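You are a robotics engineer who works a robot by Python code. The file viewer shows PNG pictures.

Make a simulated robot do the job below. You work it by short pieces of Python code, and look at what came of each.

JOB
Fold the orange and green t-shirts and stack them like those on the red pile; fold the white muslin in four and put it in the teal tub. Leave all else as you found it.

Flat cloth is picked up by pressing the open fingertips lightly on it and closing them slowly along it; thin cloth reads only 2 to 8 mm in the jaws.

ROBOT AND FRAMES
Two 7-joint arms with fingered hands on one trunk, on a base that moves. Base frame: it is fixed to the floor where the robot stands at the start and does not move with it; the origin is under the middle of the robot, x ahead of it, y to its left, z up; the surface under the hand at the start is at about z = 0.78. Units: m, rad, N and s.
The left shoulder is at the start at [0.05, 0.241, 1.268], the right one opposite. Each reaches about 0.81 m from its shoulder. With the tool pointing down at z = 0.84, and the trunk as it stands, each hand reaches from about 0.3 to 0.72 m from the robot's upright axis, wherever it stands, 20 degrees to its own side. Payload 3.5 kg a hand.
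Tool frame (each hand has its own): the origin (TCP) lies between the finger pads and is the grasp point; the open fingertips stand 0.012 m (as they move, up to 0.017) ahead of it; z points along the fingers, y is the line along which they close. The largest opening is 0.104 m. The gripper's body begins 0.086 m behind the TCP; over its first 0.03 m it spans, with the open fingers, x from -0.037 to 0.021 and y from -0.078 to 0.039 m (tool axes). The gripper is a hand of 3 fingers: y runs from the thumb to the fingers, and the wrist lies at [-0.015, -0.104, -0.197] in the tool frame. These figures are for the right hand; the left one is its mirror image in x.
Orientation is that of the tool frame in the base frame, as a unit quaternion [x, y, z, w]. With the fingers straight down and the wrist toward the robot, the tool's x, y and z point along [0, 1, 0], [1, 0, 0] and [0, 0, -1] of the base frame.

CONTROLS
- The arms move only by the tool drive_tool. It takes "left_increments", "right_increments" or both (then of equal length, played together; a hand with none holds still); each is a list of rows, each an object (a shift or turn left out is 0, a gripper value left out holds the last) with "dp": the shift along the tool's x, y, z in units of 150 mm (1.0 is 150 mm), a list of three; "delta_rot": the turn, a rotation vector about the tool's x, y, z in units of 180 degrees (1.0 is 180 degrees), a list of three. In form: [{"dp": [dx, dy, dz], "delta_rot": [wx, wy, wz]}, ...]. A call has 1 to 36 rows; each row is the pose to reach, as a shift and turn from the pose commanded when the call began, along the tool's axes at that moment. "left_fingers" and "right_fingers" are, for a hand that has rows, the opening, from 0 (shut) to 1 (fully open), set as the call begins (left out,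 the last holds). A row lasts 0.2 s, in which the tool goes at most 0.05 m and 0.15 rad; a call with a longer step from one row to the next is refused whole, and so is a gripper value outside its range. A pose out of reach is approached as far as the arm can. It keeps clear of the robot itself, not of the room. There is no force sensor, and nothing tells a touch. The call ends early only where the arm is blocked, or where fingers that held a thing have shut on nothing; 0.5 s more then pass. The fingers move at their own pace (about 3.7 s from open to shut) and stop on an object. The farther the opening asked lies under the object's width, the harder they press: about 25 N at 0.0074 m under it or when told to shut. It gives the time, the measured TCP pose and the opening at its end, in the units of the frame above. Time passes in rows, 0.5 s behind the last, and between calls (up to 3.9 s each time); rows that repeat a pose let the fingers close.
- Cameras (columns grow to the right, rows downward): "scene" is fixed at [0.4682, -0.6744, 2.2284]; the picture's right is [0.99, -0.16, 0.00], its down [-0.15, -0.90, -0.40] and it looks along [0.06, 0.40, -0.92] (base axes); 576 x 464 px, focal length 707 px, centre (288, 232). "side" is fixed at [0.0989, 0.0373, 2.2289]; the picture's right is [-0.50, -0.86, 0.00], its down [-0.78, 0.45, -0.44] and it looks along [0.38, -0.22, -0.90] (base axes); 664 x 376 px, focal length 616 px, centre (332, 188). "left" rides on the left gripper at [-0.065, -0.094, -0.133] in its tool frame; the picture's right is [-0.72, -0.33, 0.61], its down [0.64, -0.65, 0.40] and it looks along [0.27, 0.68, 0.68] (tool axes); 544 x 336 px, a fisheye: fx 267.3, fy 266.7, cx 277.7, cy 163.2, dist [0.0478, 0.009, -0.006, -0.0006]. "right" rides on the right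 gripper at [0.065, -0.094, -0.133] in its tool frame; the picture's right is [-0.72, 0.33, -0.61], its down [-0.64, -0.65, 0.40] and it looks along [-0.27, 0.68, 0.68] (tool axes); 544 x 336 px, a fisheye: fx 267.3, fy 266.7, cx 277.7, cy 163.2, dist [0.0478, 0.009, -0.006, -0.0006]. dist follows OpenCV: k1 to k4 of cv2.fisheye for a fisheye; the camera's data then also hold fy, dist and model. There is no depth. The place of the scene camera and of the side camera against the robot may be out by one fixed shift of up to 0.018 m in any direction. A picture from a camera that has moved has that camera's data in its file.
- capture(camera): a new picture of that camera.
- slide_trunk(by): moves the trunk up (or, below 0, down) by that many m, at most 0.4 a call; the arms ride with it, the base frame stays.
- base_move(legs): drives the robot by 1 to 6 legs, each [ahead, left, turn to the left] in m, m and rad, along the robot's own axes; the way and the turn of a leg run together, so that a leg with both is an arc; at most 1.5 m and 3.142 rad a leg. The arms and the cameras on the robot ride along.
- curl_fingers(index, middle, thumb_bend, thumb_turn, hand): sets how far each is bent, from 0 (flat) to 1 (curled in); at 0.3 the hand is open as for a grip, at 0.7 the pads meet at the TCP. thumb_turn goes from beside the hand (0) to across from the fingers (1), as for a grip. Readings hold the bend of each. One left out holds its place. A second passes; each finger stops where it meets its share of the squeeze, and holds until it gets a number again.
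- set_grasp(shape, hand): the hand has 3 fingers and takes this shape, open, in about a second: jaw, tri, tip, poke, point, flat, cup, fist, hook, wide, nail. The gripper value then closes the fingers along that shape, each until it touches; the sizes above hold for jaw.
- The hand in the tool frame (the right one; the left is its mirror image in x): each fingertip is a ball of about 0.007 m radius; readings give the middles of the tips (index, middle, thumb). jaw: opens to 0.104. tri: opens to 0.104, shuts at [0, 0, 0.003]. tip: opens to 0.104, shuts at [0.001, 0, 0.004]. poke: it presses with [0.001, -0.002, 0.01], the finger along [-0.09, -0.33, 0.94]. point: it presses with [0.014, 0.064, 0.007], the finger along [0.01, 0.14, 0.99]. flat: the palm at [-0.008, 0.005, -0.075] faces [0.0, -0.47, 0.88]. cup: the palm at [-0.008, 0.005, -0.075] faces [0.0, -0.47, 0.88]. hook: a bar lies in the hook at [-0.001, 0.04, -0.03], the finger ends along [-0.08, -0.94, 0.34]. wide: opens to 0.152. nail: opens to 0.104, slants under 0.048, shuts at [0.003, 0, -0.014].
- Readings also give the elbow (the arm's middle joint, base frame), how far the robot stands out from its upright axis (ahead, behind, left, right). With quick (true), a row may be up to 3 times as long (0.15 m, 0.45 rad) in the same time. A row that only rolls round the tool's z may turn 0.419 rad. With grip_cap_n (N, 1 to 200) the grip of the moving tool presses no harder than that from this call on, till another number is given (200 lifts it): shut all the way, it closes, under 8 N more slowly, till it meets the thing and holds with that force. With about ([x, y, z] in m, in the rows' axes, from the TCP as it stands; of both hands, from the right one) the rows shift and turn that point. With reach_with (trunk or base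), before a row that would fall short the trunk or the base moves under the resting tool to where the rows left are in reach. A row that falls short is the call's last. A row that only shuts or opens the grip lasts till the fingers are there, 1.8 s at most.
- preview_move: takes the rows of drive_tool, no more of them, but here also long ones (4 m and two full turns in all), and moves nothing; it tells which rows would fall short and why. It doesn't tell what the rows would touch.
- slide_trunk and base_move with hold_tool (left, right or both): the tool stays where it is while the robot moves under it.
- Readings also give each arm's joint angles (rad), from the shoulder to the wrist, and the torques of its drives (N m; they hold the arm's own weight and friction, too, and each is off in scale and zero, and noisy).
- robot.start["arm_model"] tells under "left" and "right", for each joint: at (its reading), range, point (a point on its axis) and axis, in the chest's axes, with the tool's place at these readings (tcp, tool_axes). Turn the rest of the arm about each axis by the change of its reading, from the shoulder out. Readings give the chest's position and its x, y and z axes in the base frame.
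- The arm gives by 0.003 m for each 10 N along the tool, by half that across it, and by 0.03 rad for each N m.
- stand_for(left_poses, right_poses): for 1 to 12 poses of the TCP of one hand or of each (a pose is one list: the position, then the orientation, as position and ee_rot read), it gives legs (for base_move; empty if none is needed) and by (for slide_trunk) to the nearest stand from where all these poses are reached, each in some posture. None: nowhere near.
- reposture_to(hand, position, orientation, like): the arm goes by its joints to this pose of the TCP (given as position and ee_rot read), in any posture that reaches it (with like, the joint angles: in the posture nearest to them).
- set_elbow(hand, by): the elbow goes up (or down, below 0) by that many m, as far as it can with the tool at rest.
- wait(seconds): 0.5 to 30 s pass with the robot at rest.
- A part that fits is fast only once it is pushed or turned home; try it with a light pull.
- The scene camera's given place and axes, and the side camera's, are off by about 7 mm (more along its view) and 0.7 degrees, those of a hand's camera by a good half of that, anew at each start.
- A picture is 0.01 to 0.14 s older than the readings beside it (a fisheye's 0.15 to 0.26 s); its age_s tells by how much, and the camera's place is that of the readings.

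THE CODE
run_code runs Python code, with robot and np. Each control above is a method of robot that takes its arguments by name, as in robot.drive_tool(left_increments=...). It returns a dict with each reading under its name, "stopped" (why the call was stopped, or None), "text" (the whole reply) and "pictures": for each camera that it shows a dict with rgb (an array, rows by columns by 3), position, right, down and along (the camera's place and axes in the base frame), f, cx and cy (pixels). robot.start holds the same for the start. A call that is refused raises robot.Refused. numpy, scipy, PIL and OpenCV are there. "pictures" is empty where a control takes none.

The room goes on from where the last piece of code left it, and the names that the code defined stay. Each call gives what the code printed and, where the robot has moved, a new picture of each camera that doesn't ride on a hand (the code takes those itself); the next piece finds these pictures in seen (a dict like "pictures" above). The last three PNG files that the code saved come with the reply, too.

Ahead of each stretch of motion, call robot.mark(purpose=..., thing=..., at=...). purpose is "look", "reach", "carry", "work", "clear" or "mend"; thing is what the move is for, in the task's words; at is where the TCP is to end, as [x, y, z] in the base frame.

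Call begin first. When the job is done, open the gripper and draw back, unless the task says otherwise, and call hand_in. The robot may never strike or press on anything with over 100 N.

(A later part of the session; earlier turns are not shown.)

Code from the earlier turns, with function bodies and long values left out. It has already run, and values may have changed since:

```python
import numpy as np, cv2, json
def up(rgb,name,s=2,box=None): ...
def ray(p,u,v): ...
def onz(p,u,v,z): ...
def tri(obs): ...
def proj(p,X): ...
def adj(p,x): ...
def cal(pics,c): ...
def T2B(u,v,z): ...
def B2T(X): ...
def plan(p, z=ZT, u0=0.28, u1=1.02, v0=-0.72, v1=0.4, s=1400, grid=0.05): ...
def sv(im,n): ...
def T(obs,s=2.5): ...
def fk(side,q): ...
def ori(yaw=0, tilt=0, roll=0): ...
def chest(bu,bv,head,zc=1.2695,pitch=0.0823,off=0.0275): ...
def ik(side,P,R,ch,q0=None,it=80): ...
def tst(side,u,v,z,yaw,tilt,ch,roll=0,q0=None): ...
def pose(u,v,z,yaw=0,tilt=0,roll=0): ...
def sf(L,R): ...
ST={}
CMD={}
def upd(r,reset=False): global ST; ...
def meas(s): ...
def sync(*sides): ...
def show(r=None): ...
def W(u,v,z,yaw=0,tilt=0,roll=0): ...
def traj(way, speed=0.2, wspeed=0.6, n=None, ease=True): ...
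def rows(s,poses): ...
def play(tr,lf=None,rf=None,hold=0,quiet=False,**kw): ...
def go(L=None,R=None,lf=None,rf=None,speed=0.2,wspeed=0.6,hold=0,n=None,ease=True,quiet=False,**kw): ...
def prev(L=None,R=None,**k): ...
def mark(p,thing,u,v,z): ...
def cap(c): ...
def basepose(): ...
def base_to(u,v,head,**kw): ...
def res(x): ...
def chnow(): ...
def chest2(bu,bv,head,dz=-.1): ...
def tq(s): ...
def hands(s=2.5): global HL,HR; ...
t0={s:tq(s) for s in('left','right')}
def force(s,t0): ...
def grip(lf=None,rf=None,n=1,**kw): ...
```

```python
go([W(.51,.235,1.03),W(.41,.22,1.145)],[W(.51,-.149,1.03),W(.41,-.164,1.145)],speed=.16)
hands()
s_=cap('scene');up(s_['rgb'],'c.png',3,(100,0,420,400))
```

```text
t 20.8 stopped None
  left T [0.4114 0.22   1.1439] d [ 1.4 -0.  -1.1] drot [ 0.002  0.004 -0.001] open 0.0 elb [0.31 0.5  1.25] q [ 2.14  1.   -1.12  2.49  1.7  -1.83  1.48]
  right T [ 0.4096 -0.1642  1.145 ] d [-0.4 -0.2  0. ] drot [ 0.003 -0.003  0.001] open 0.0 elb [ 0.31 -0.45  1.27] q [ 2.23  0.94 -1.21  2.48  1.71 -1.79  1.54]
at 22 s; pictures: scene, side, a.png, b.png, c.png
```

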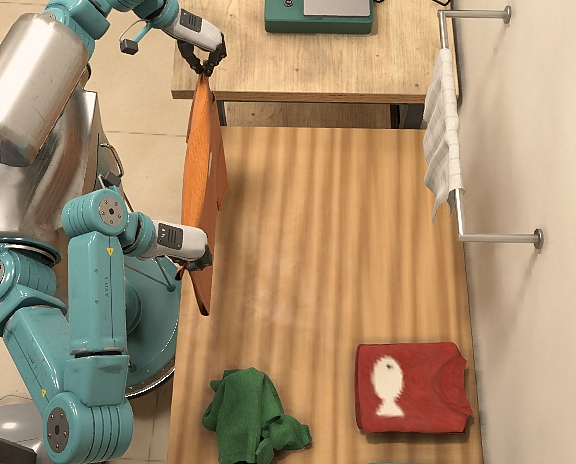

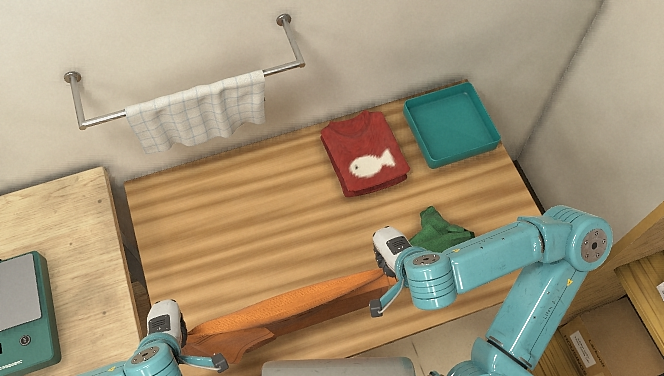

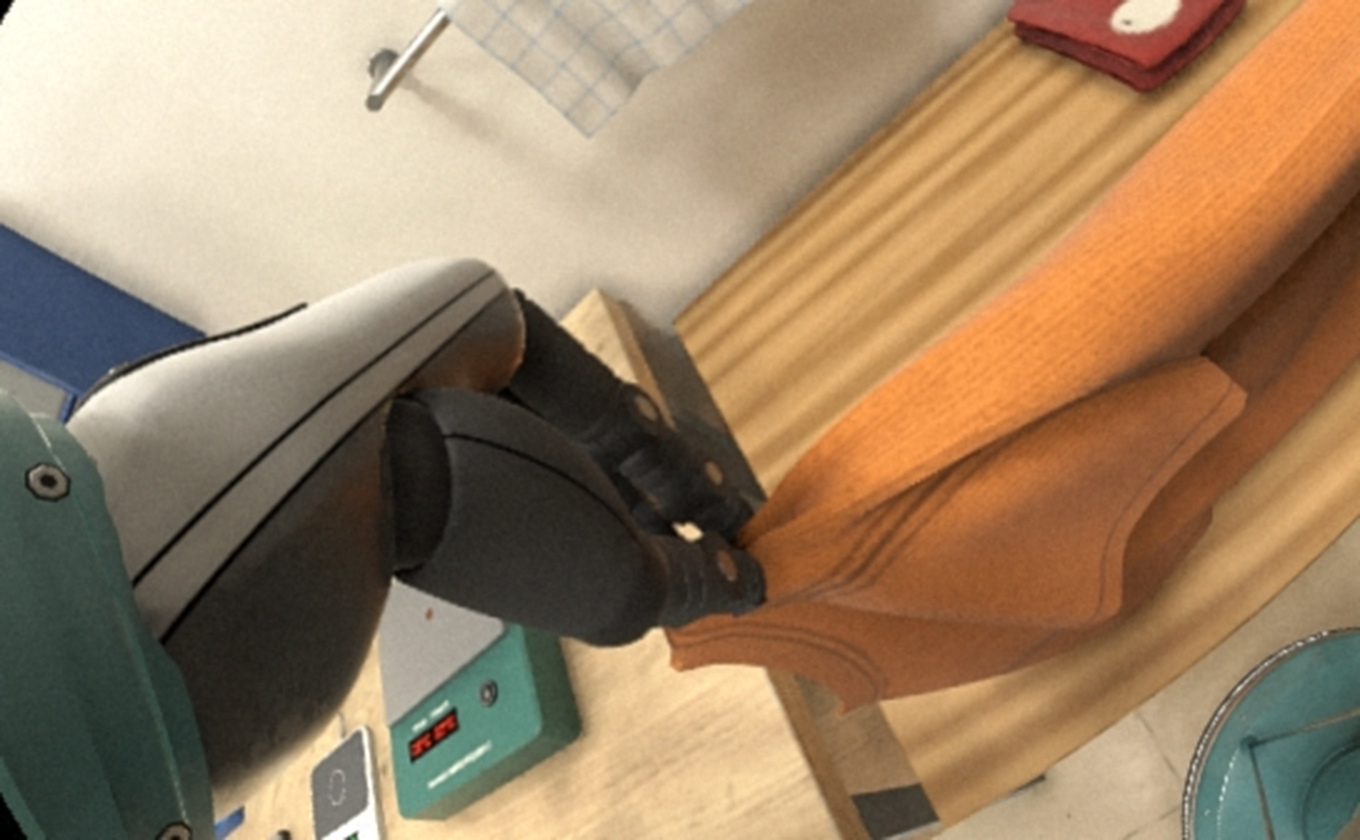

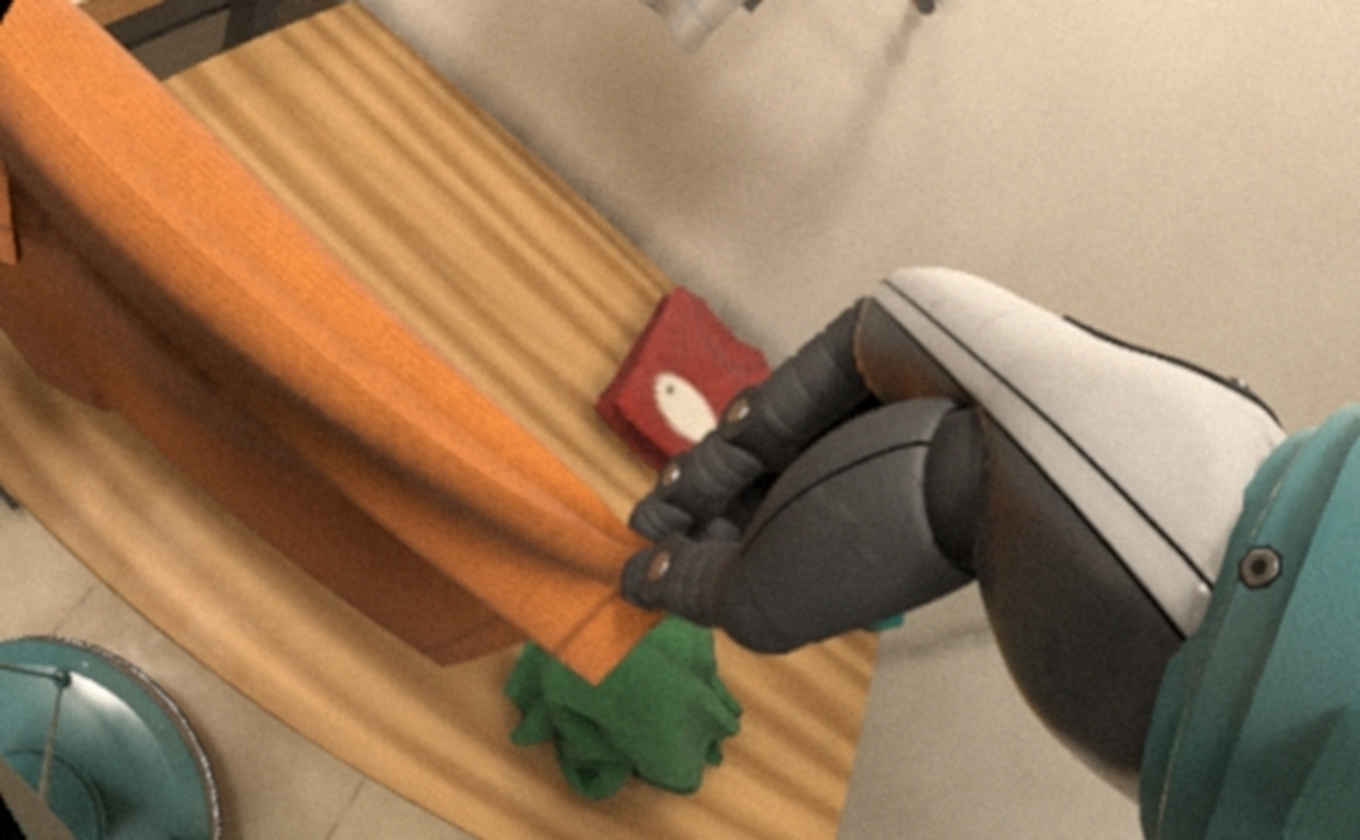

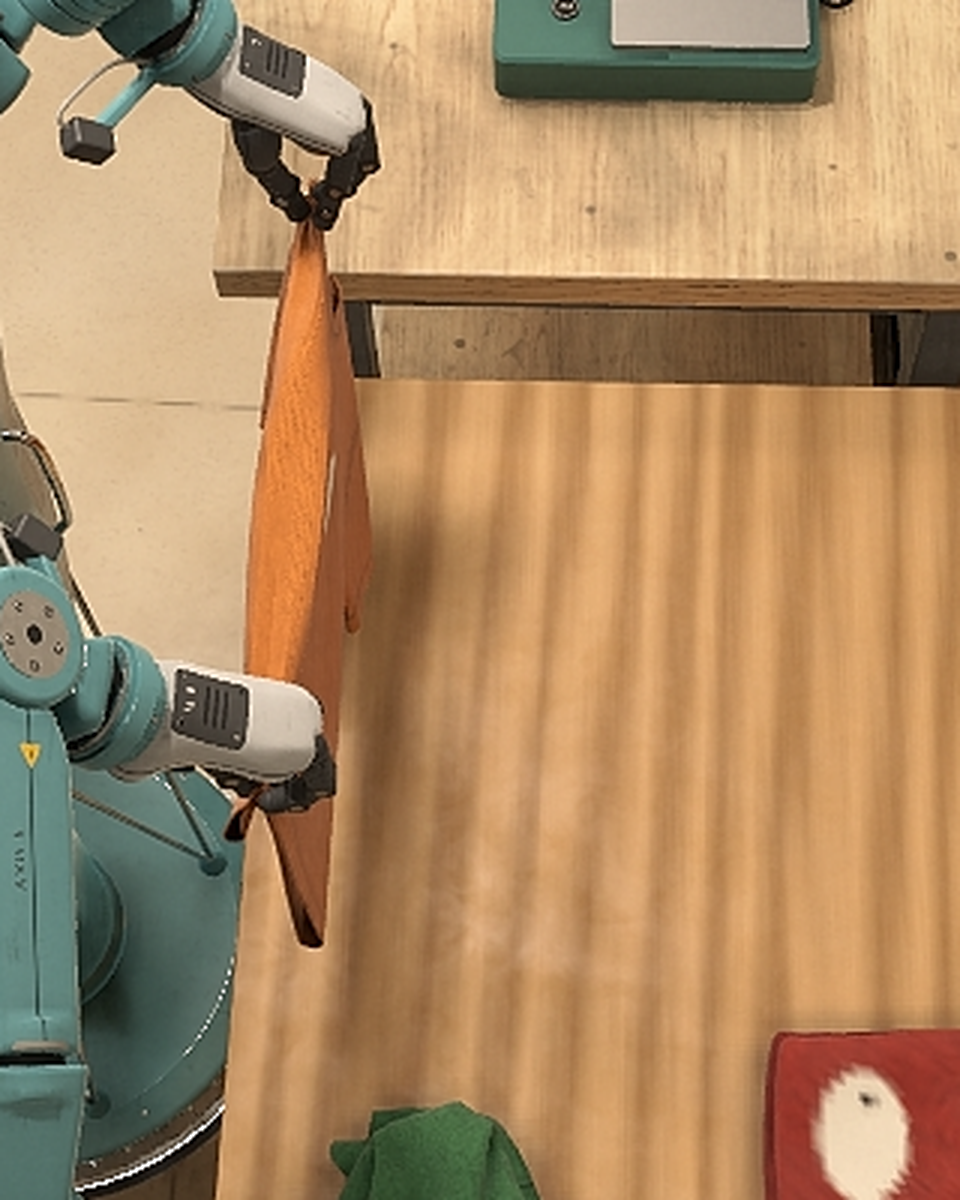

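```python
mark('work','orange t-shirt',.76,.22,.806)
pth=[(.445,1.11),(.55,1.01),(.66,.90),(.735,.828),(.76,.806)]
go([W(u,.22,z) for u,z in pth],[W(u,-.164,z) for u,z in pth],speed=[.14,.16,.16,.12,.06])
hands()
sv(plan(cap('scene'),v0=-.4,v1=.36,u0=.32,u1=.98),'c.png')
```

```text
t 26.7 stopped None
  left T [0.7599 0.2214 0.804 ] d [-0.1  1.4 -2. ] drot [ 0.006  0.005 -0.001] open 0.0 elb [0.42 0.36 1.08] q [ 1.42  0.43 -1.56  0.98  0.92 -0.82  0.82]
  right T [ 0.7598 -0.1643  0.8059] d [-0.2 -0.3 -0.1] drot [0.002 0.001 0.001] open 0.0 elb [ 0.42 -0.31  1.08] q [ 1.45  0.39 -1.63  0.98  0.94 -0.8   0.88]
at 27 s; pictures: scene, side, a.png, b.png, c.png
```

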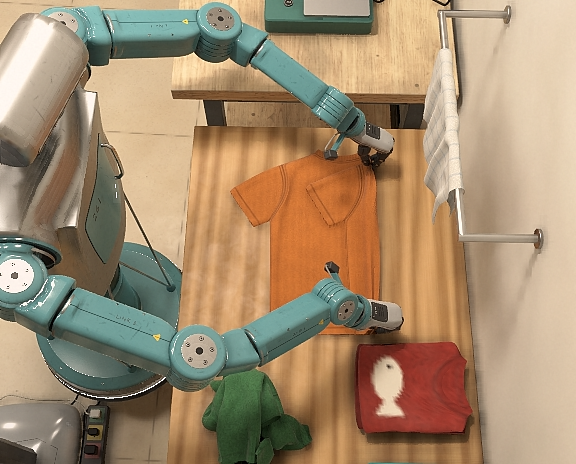

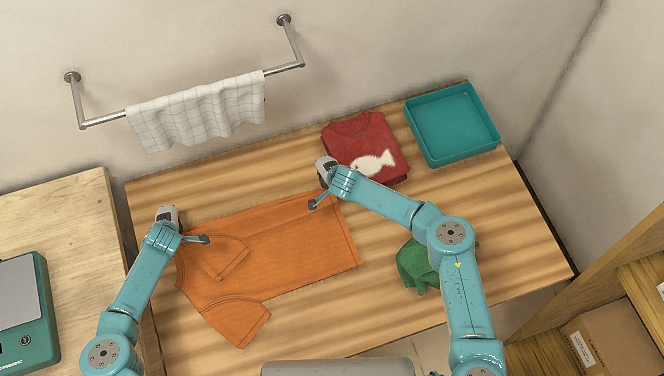

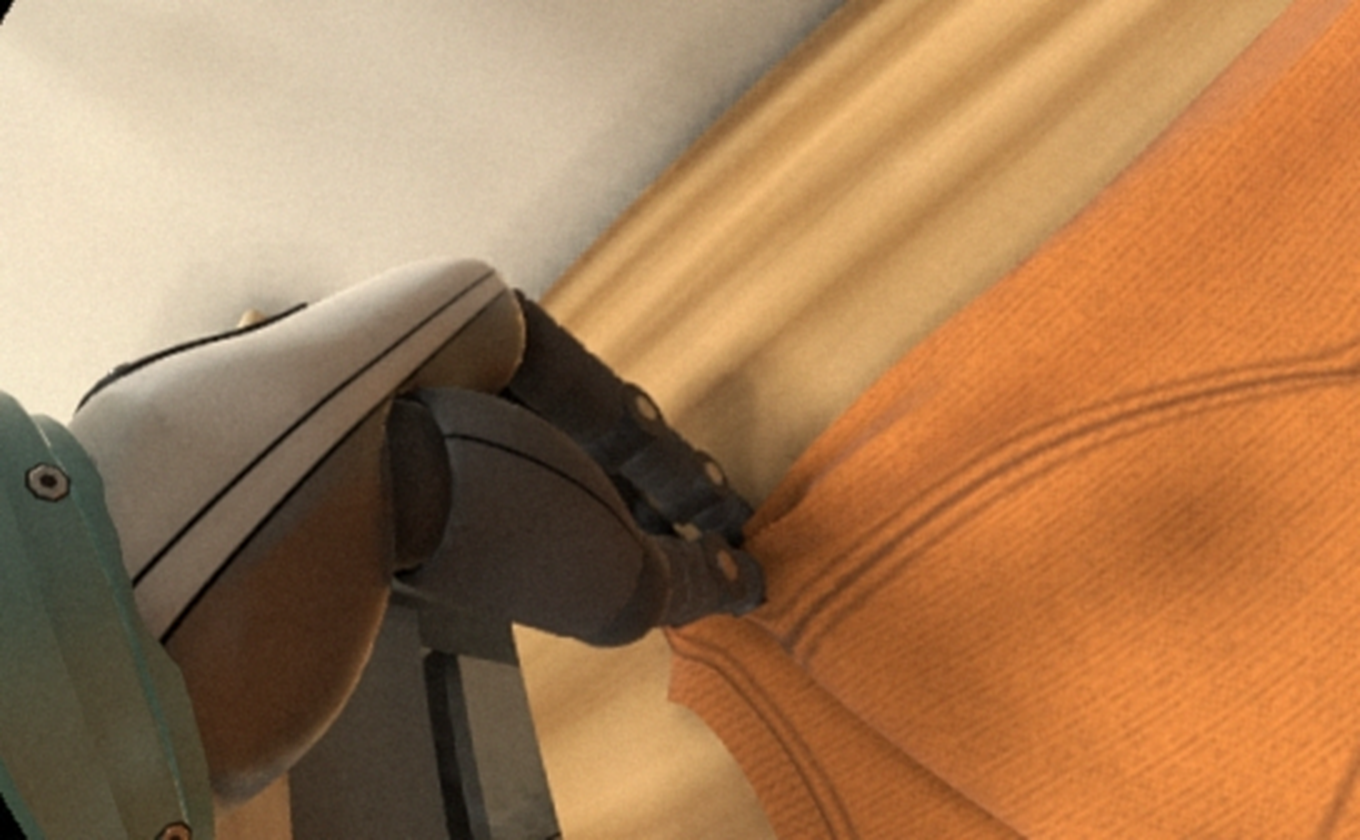

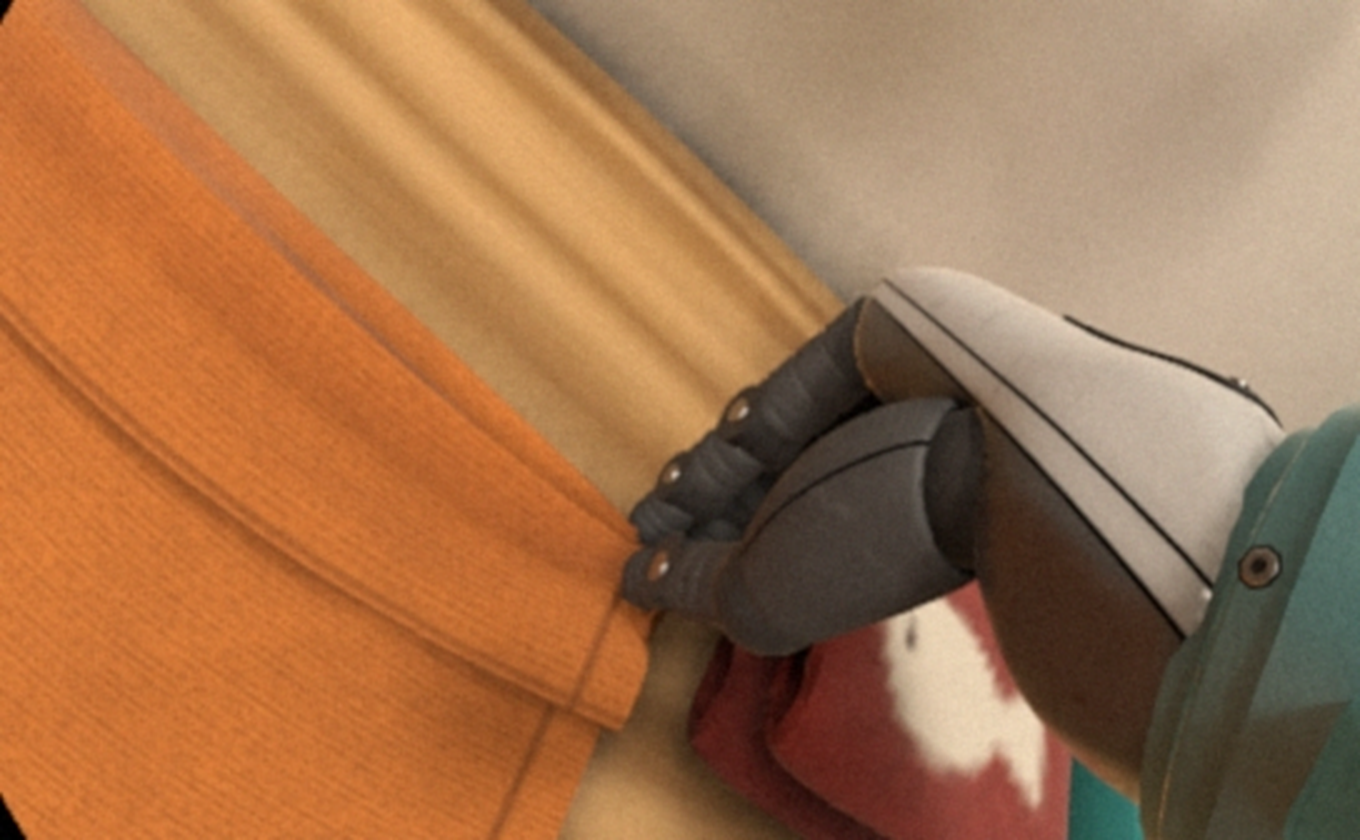

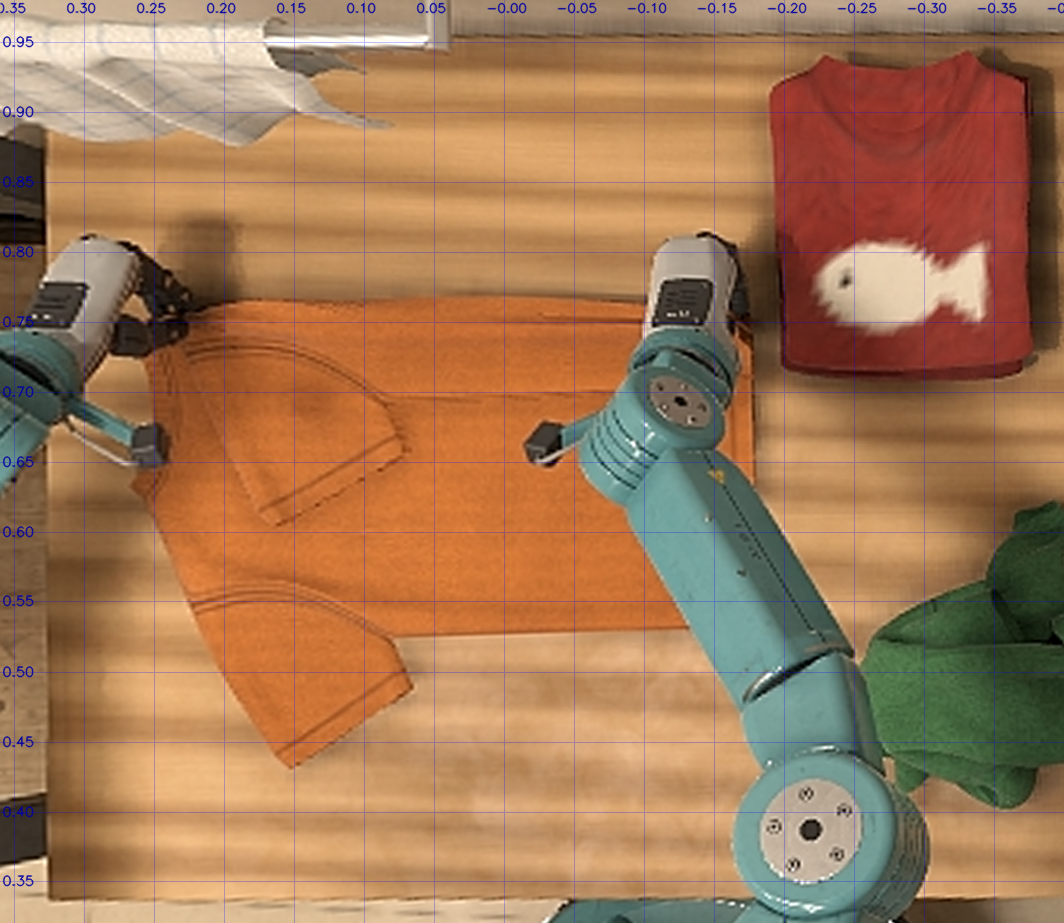

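```python
mark('clear','orange t-shirt',.765,.22,.85)
go([W(.764,.22,.807),W(.766,.22,.812),W(.764,.22,.85)],[W(.764,-.164,.807),W(.766,-.164,.812),W(.764,-.164,.85)],lf=.35,rf=.35,speed=[.008,.012,.1],quiet=True)
mark('reach','orange t-shirt',.465,.135,.86)
go([W(.65,.19,.89),W(.468,.135,.86)],[W(.68,-.163,.89),W(.548,-.16,.86)],speed=.22)
hands()
sv(np.hstack([plan(cap(c),z=.785,v0=-.25,v1=.33,u0=.38,u1=.85) for c in('scene','side')]),'c.png')
```

```text
t 31.8 stopped None
  left T [0.4676 0.1362 0.8594] d [-0.4  1.2 -0.6] drot [ 0.002  0.004 -0.002] open 0.0367 elb [0.38 0.43 1.08] q [ 1.38  0.69 -1.69  2.38  0.5  -1.64  1.71]
  right T [ 0.5474 -0.1605  0.86  ] d [-0.6 -0.5  0. ] drot [0.    0.    0.001] open 0.0371 elb [ 0.35 -0.43  1.12] q [ 1.51  0.87 -1.72  2.17  0.61 -1.29  1.49]
at 32 s; pictures: scene, side, a.png, b.png, c.png
```

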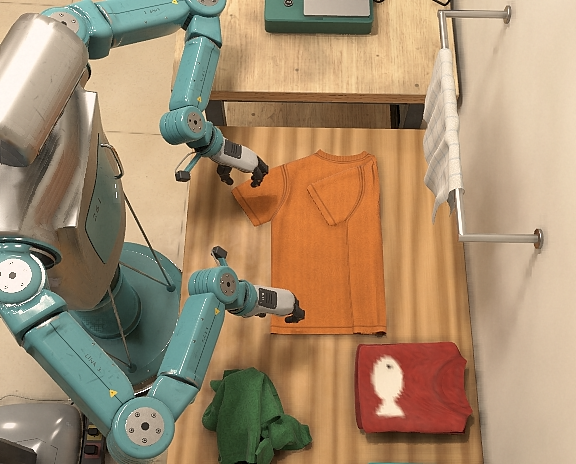

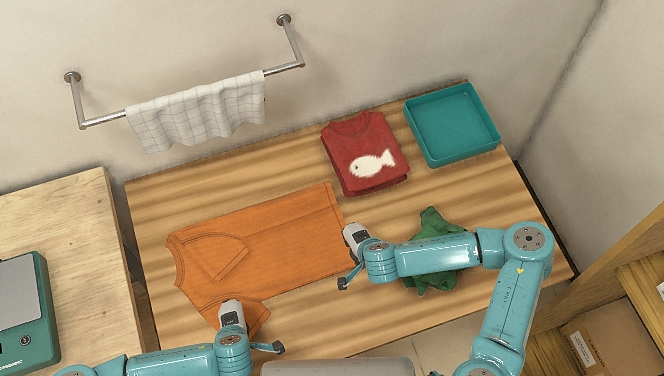

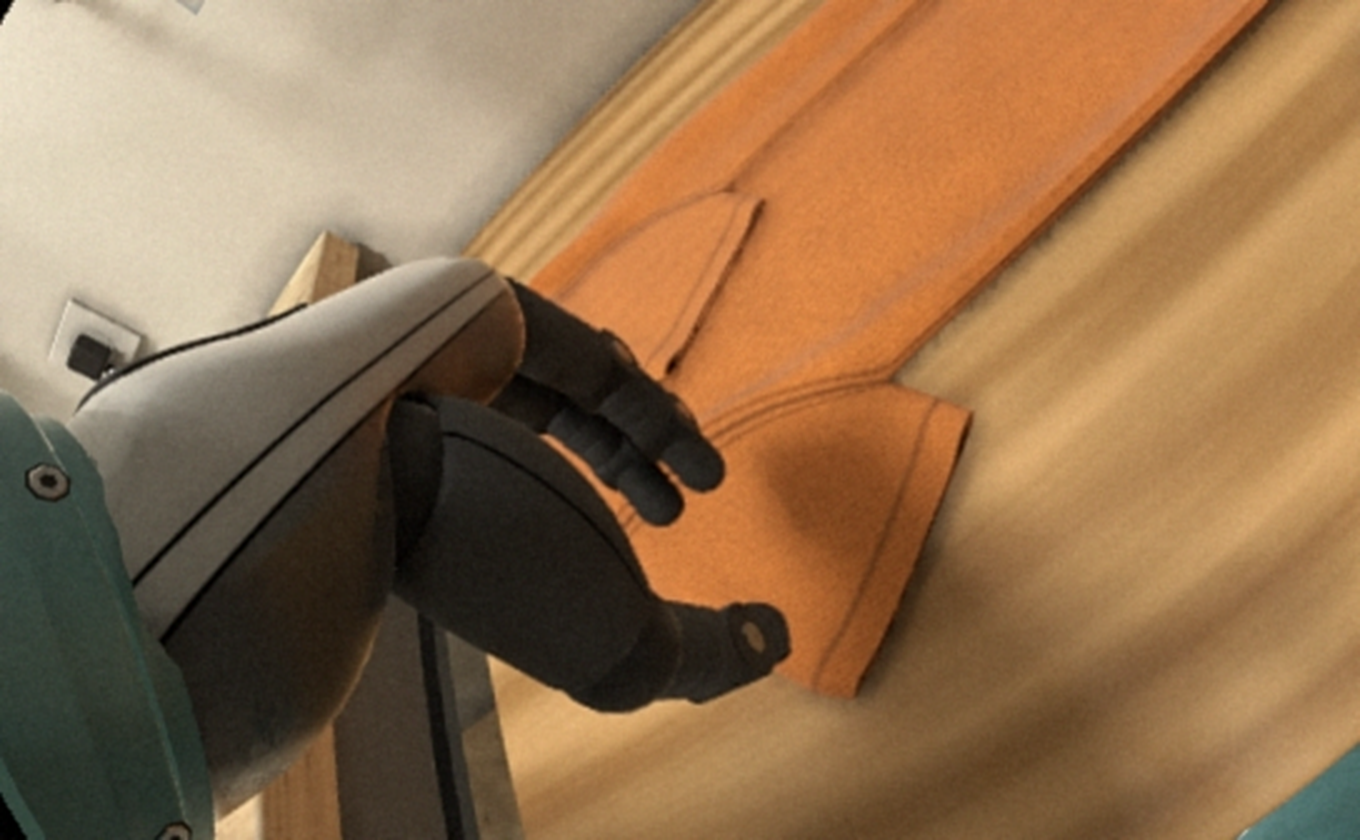

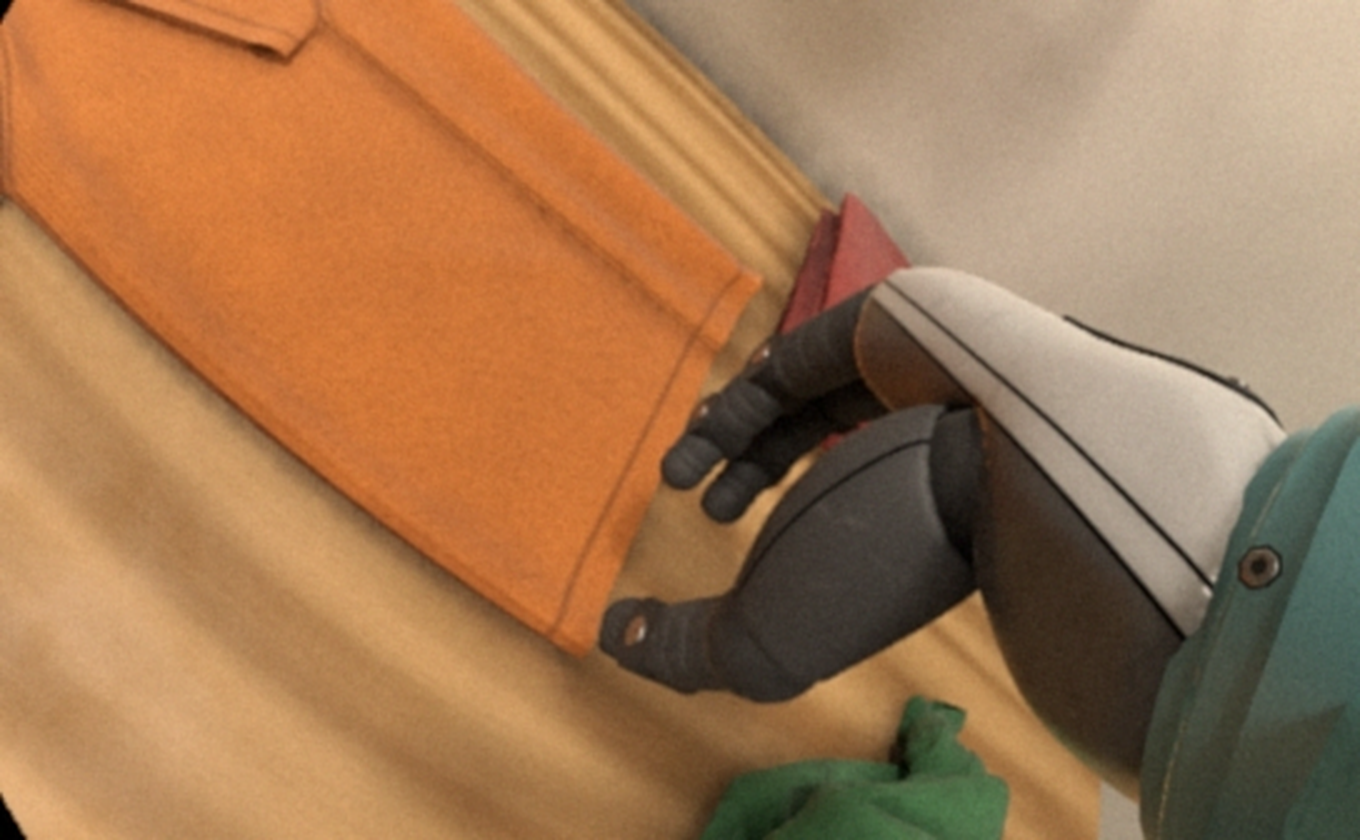

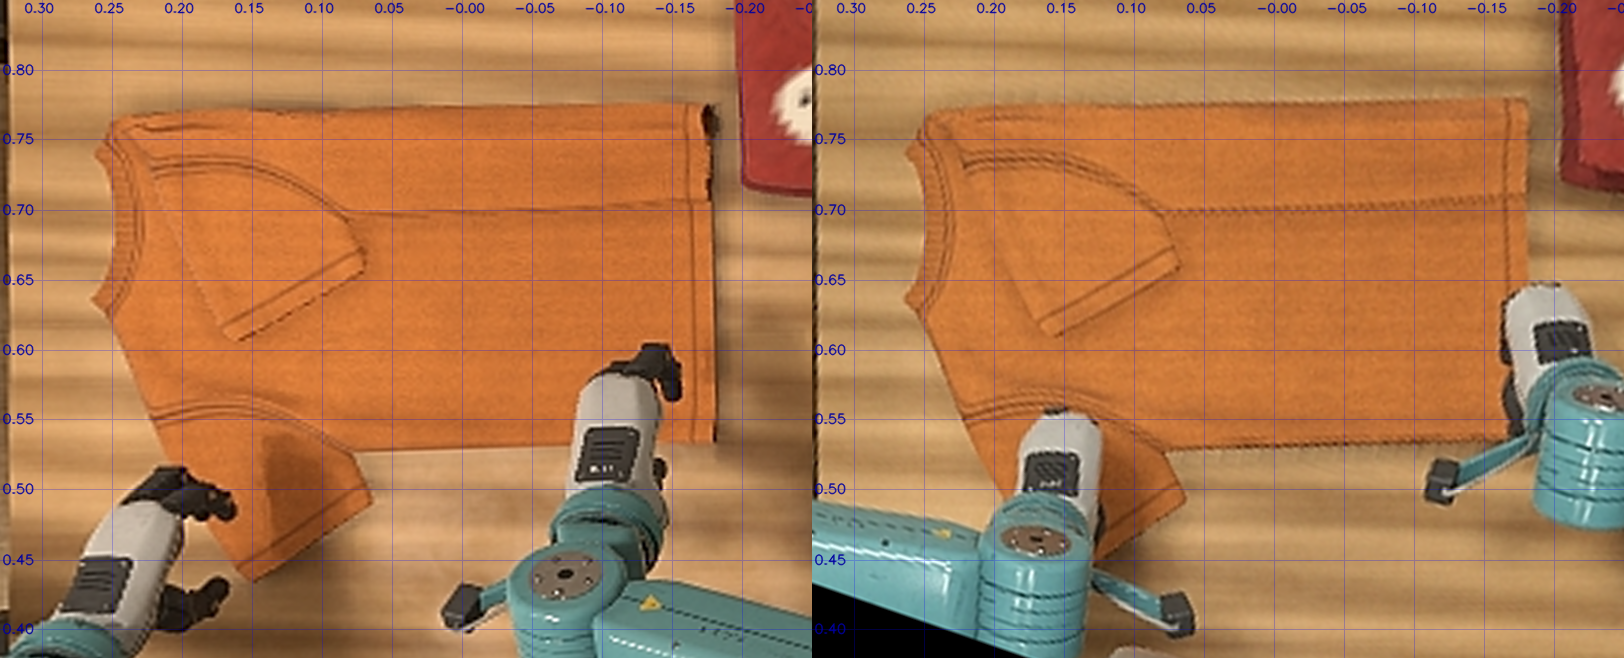

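```python
mark('reach','orange t-shirt',.455,.145,.791)
ZP=.7915
go([W(.455,.144,.812),W(.455,.144,ZP)],[W(.546,-.162,.812),W(.546,-.162,ZP)],lf=.26,rf=.26,speed=[.14,.05])
go([W(.466,.144,ZP)],[W(.557,-.162,ZP)],lf=0,rf=0,n=5,ease=False,hold=2)
print(ST['left_fingertips'],ST['right_fingertips'])
hands()
```

```text
t 33.2 stopped None
  left T [0.4547 0.1455 0.7925] d [-0.3  1.5  1. ] drot [-0.002  0.006 -0.001] open 0.0266 elb [0.36 0.43 1.04] q [ 1.24  0.7  -1.81  2.3   0.28 -1.54  1.75]
  right T [ 0.5457 -0.1621  0.7932] d [-0.3 -0.1  1.7] drot [-0.003  0.    -0.001] open 0.0252 elb [ 0.35 -0.43  1.08] q [ 1.38  0.83 -1.79  2.06  0.44 -1.18  1.56]
t 35.1 stopped None
  left T [0.466  0.1452 0.7923] d [-0.   1.2  0.8] drot [ 0.002  0.004 -0.001] open 0.0 elb [0.36 0.43 1.05] q [ 1.25  0.7  -1.79  2.27  0.3  -1.51  1.72]
  right T [ 0.5577 -0.1613  0.7937] d [0.7 0.7 2.2] drot [-0.003  0.    -0.001] open 0.0 elb [ 0.36 -0.42  1.08] q [ 1.39  0.82 -1.78  2.02  0.46 -1.17  1.54]
[[-0.0063, 0.0004, 0.0031], [0.0119, -0.0012, 0.0015], [0.002, 0.0005, 0.0027]] [[0.0055, 0.0027, 0.0038], [-0.0118, 0.0025, 0.0047], [-0.0002, -0.0101, 0.0038]]
at 35 s; pictures: scene, side, a.png, b.png
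```

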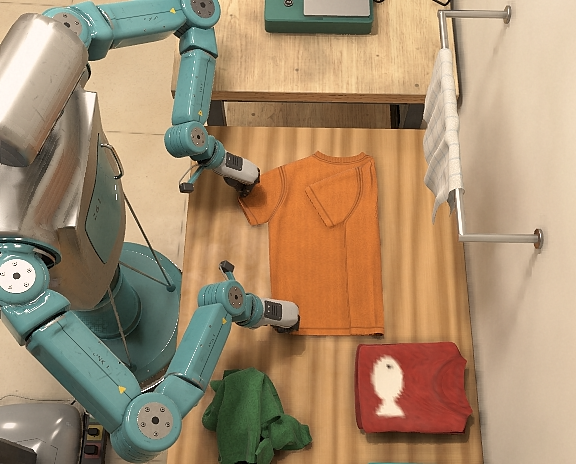

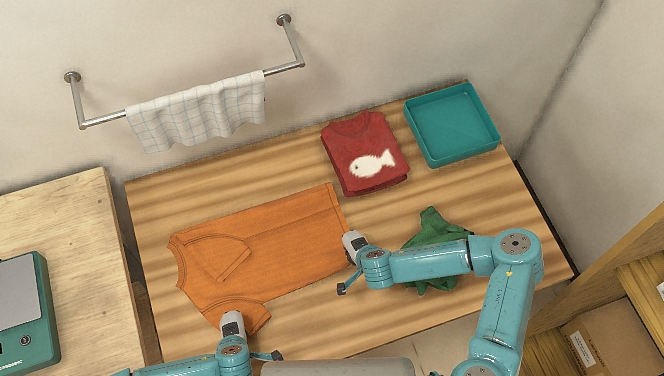

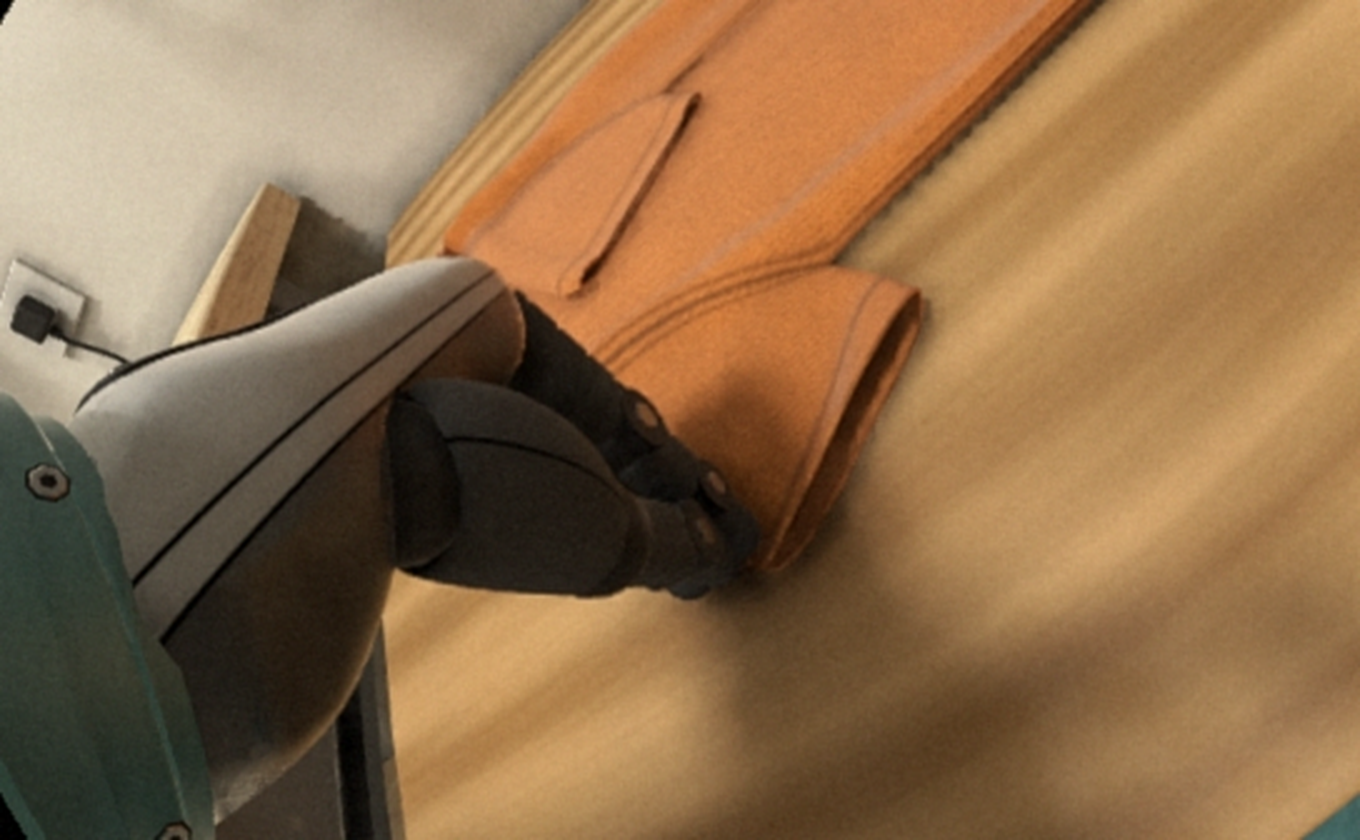

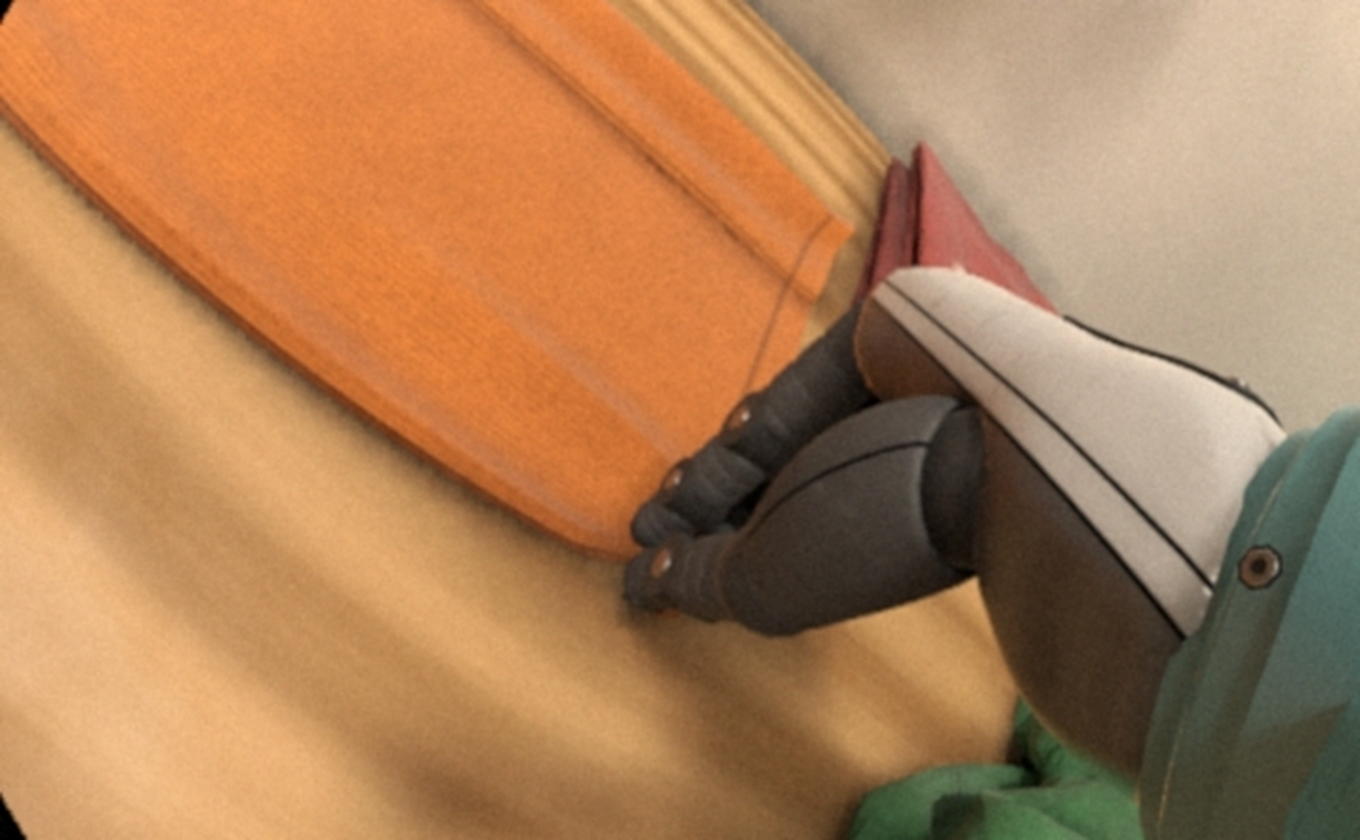

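```python
mark('work','orange t-shirt',.705,.146,.815)
go([W(.470,.144,.812),W(.505,.144,.862)],[W(.558,-.163,.802),W(.567,-.163,.818)],speed=[.06,.1])
print(ST['left_fingertips'],ST['right_fingertips'])
hands()
sv(np.hstack([plan(cap(c),z=.785,v0=-.25,v1=.33,u0=.38,u1=.85) for c in('scene','side')]),'c.png')
```

```text
t 37.2 stopped None
  left T [0.5049 0.1448 0.8612] d [-0.1  0.8 -0.8] drot [ 0.006  0.005 -0.001] open 0.0 elb [0.38 0.44 1.09] q [ 1.41  0.72 -1.65  2.27  0.56 -1.53  1.61]
  right T [ 0.5666 -0.1633  0.8178] d [-0.4 -0.3 -0.2] drot [ 0.003 -0.    -0.001] open 0.0 elb [ 0.36 -0.42  1.1 ] q [ 1.44  0.83 -1.75  2.03  0.54 -1.18  1.49]
[[-0.0074, 0.0044, 0.0041], [0.0111, 0.0007, 0.0025], [0.0007, -0.0015, 0.0023]] [[0.0072, 0.0031, 0.0038], [-0.0098, 0.0011, 0.0028], [-0.0008, -0.0008, 0.0022]]
at 37 s; pictures: scene, side, a.png, b.png, c.png
```

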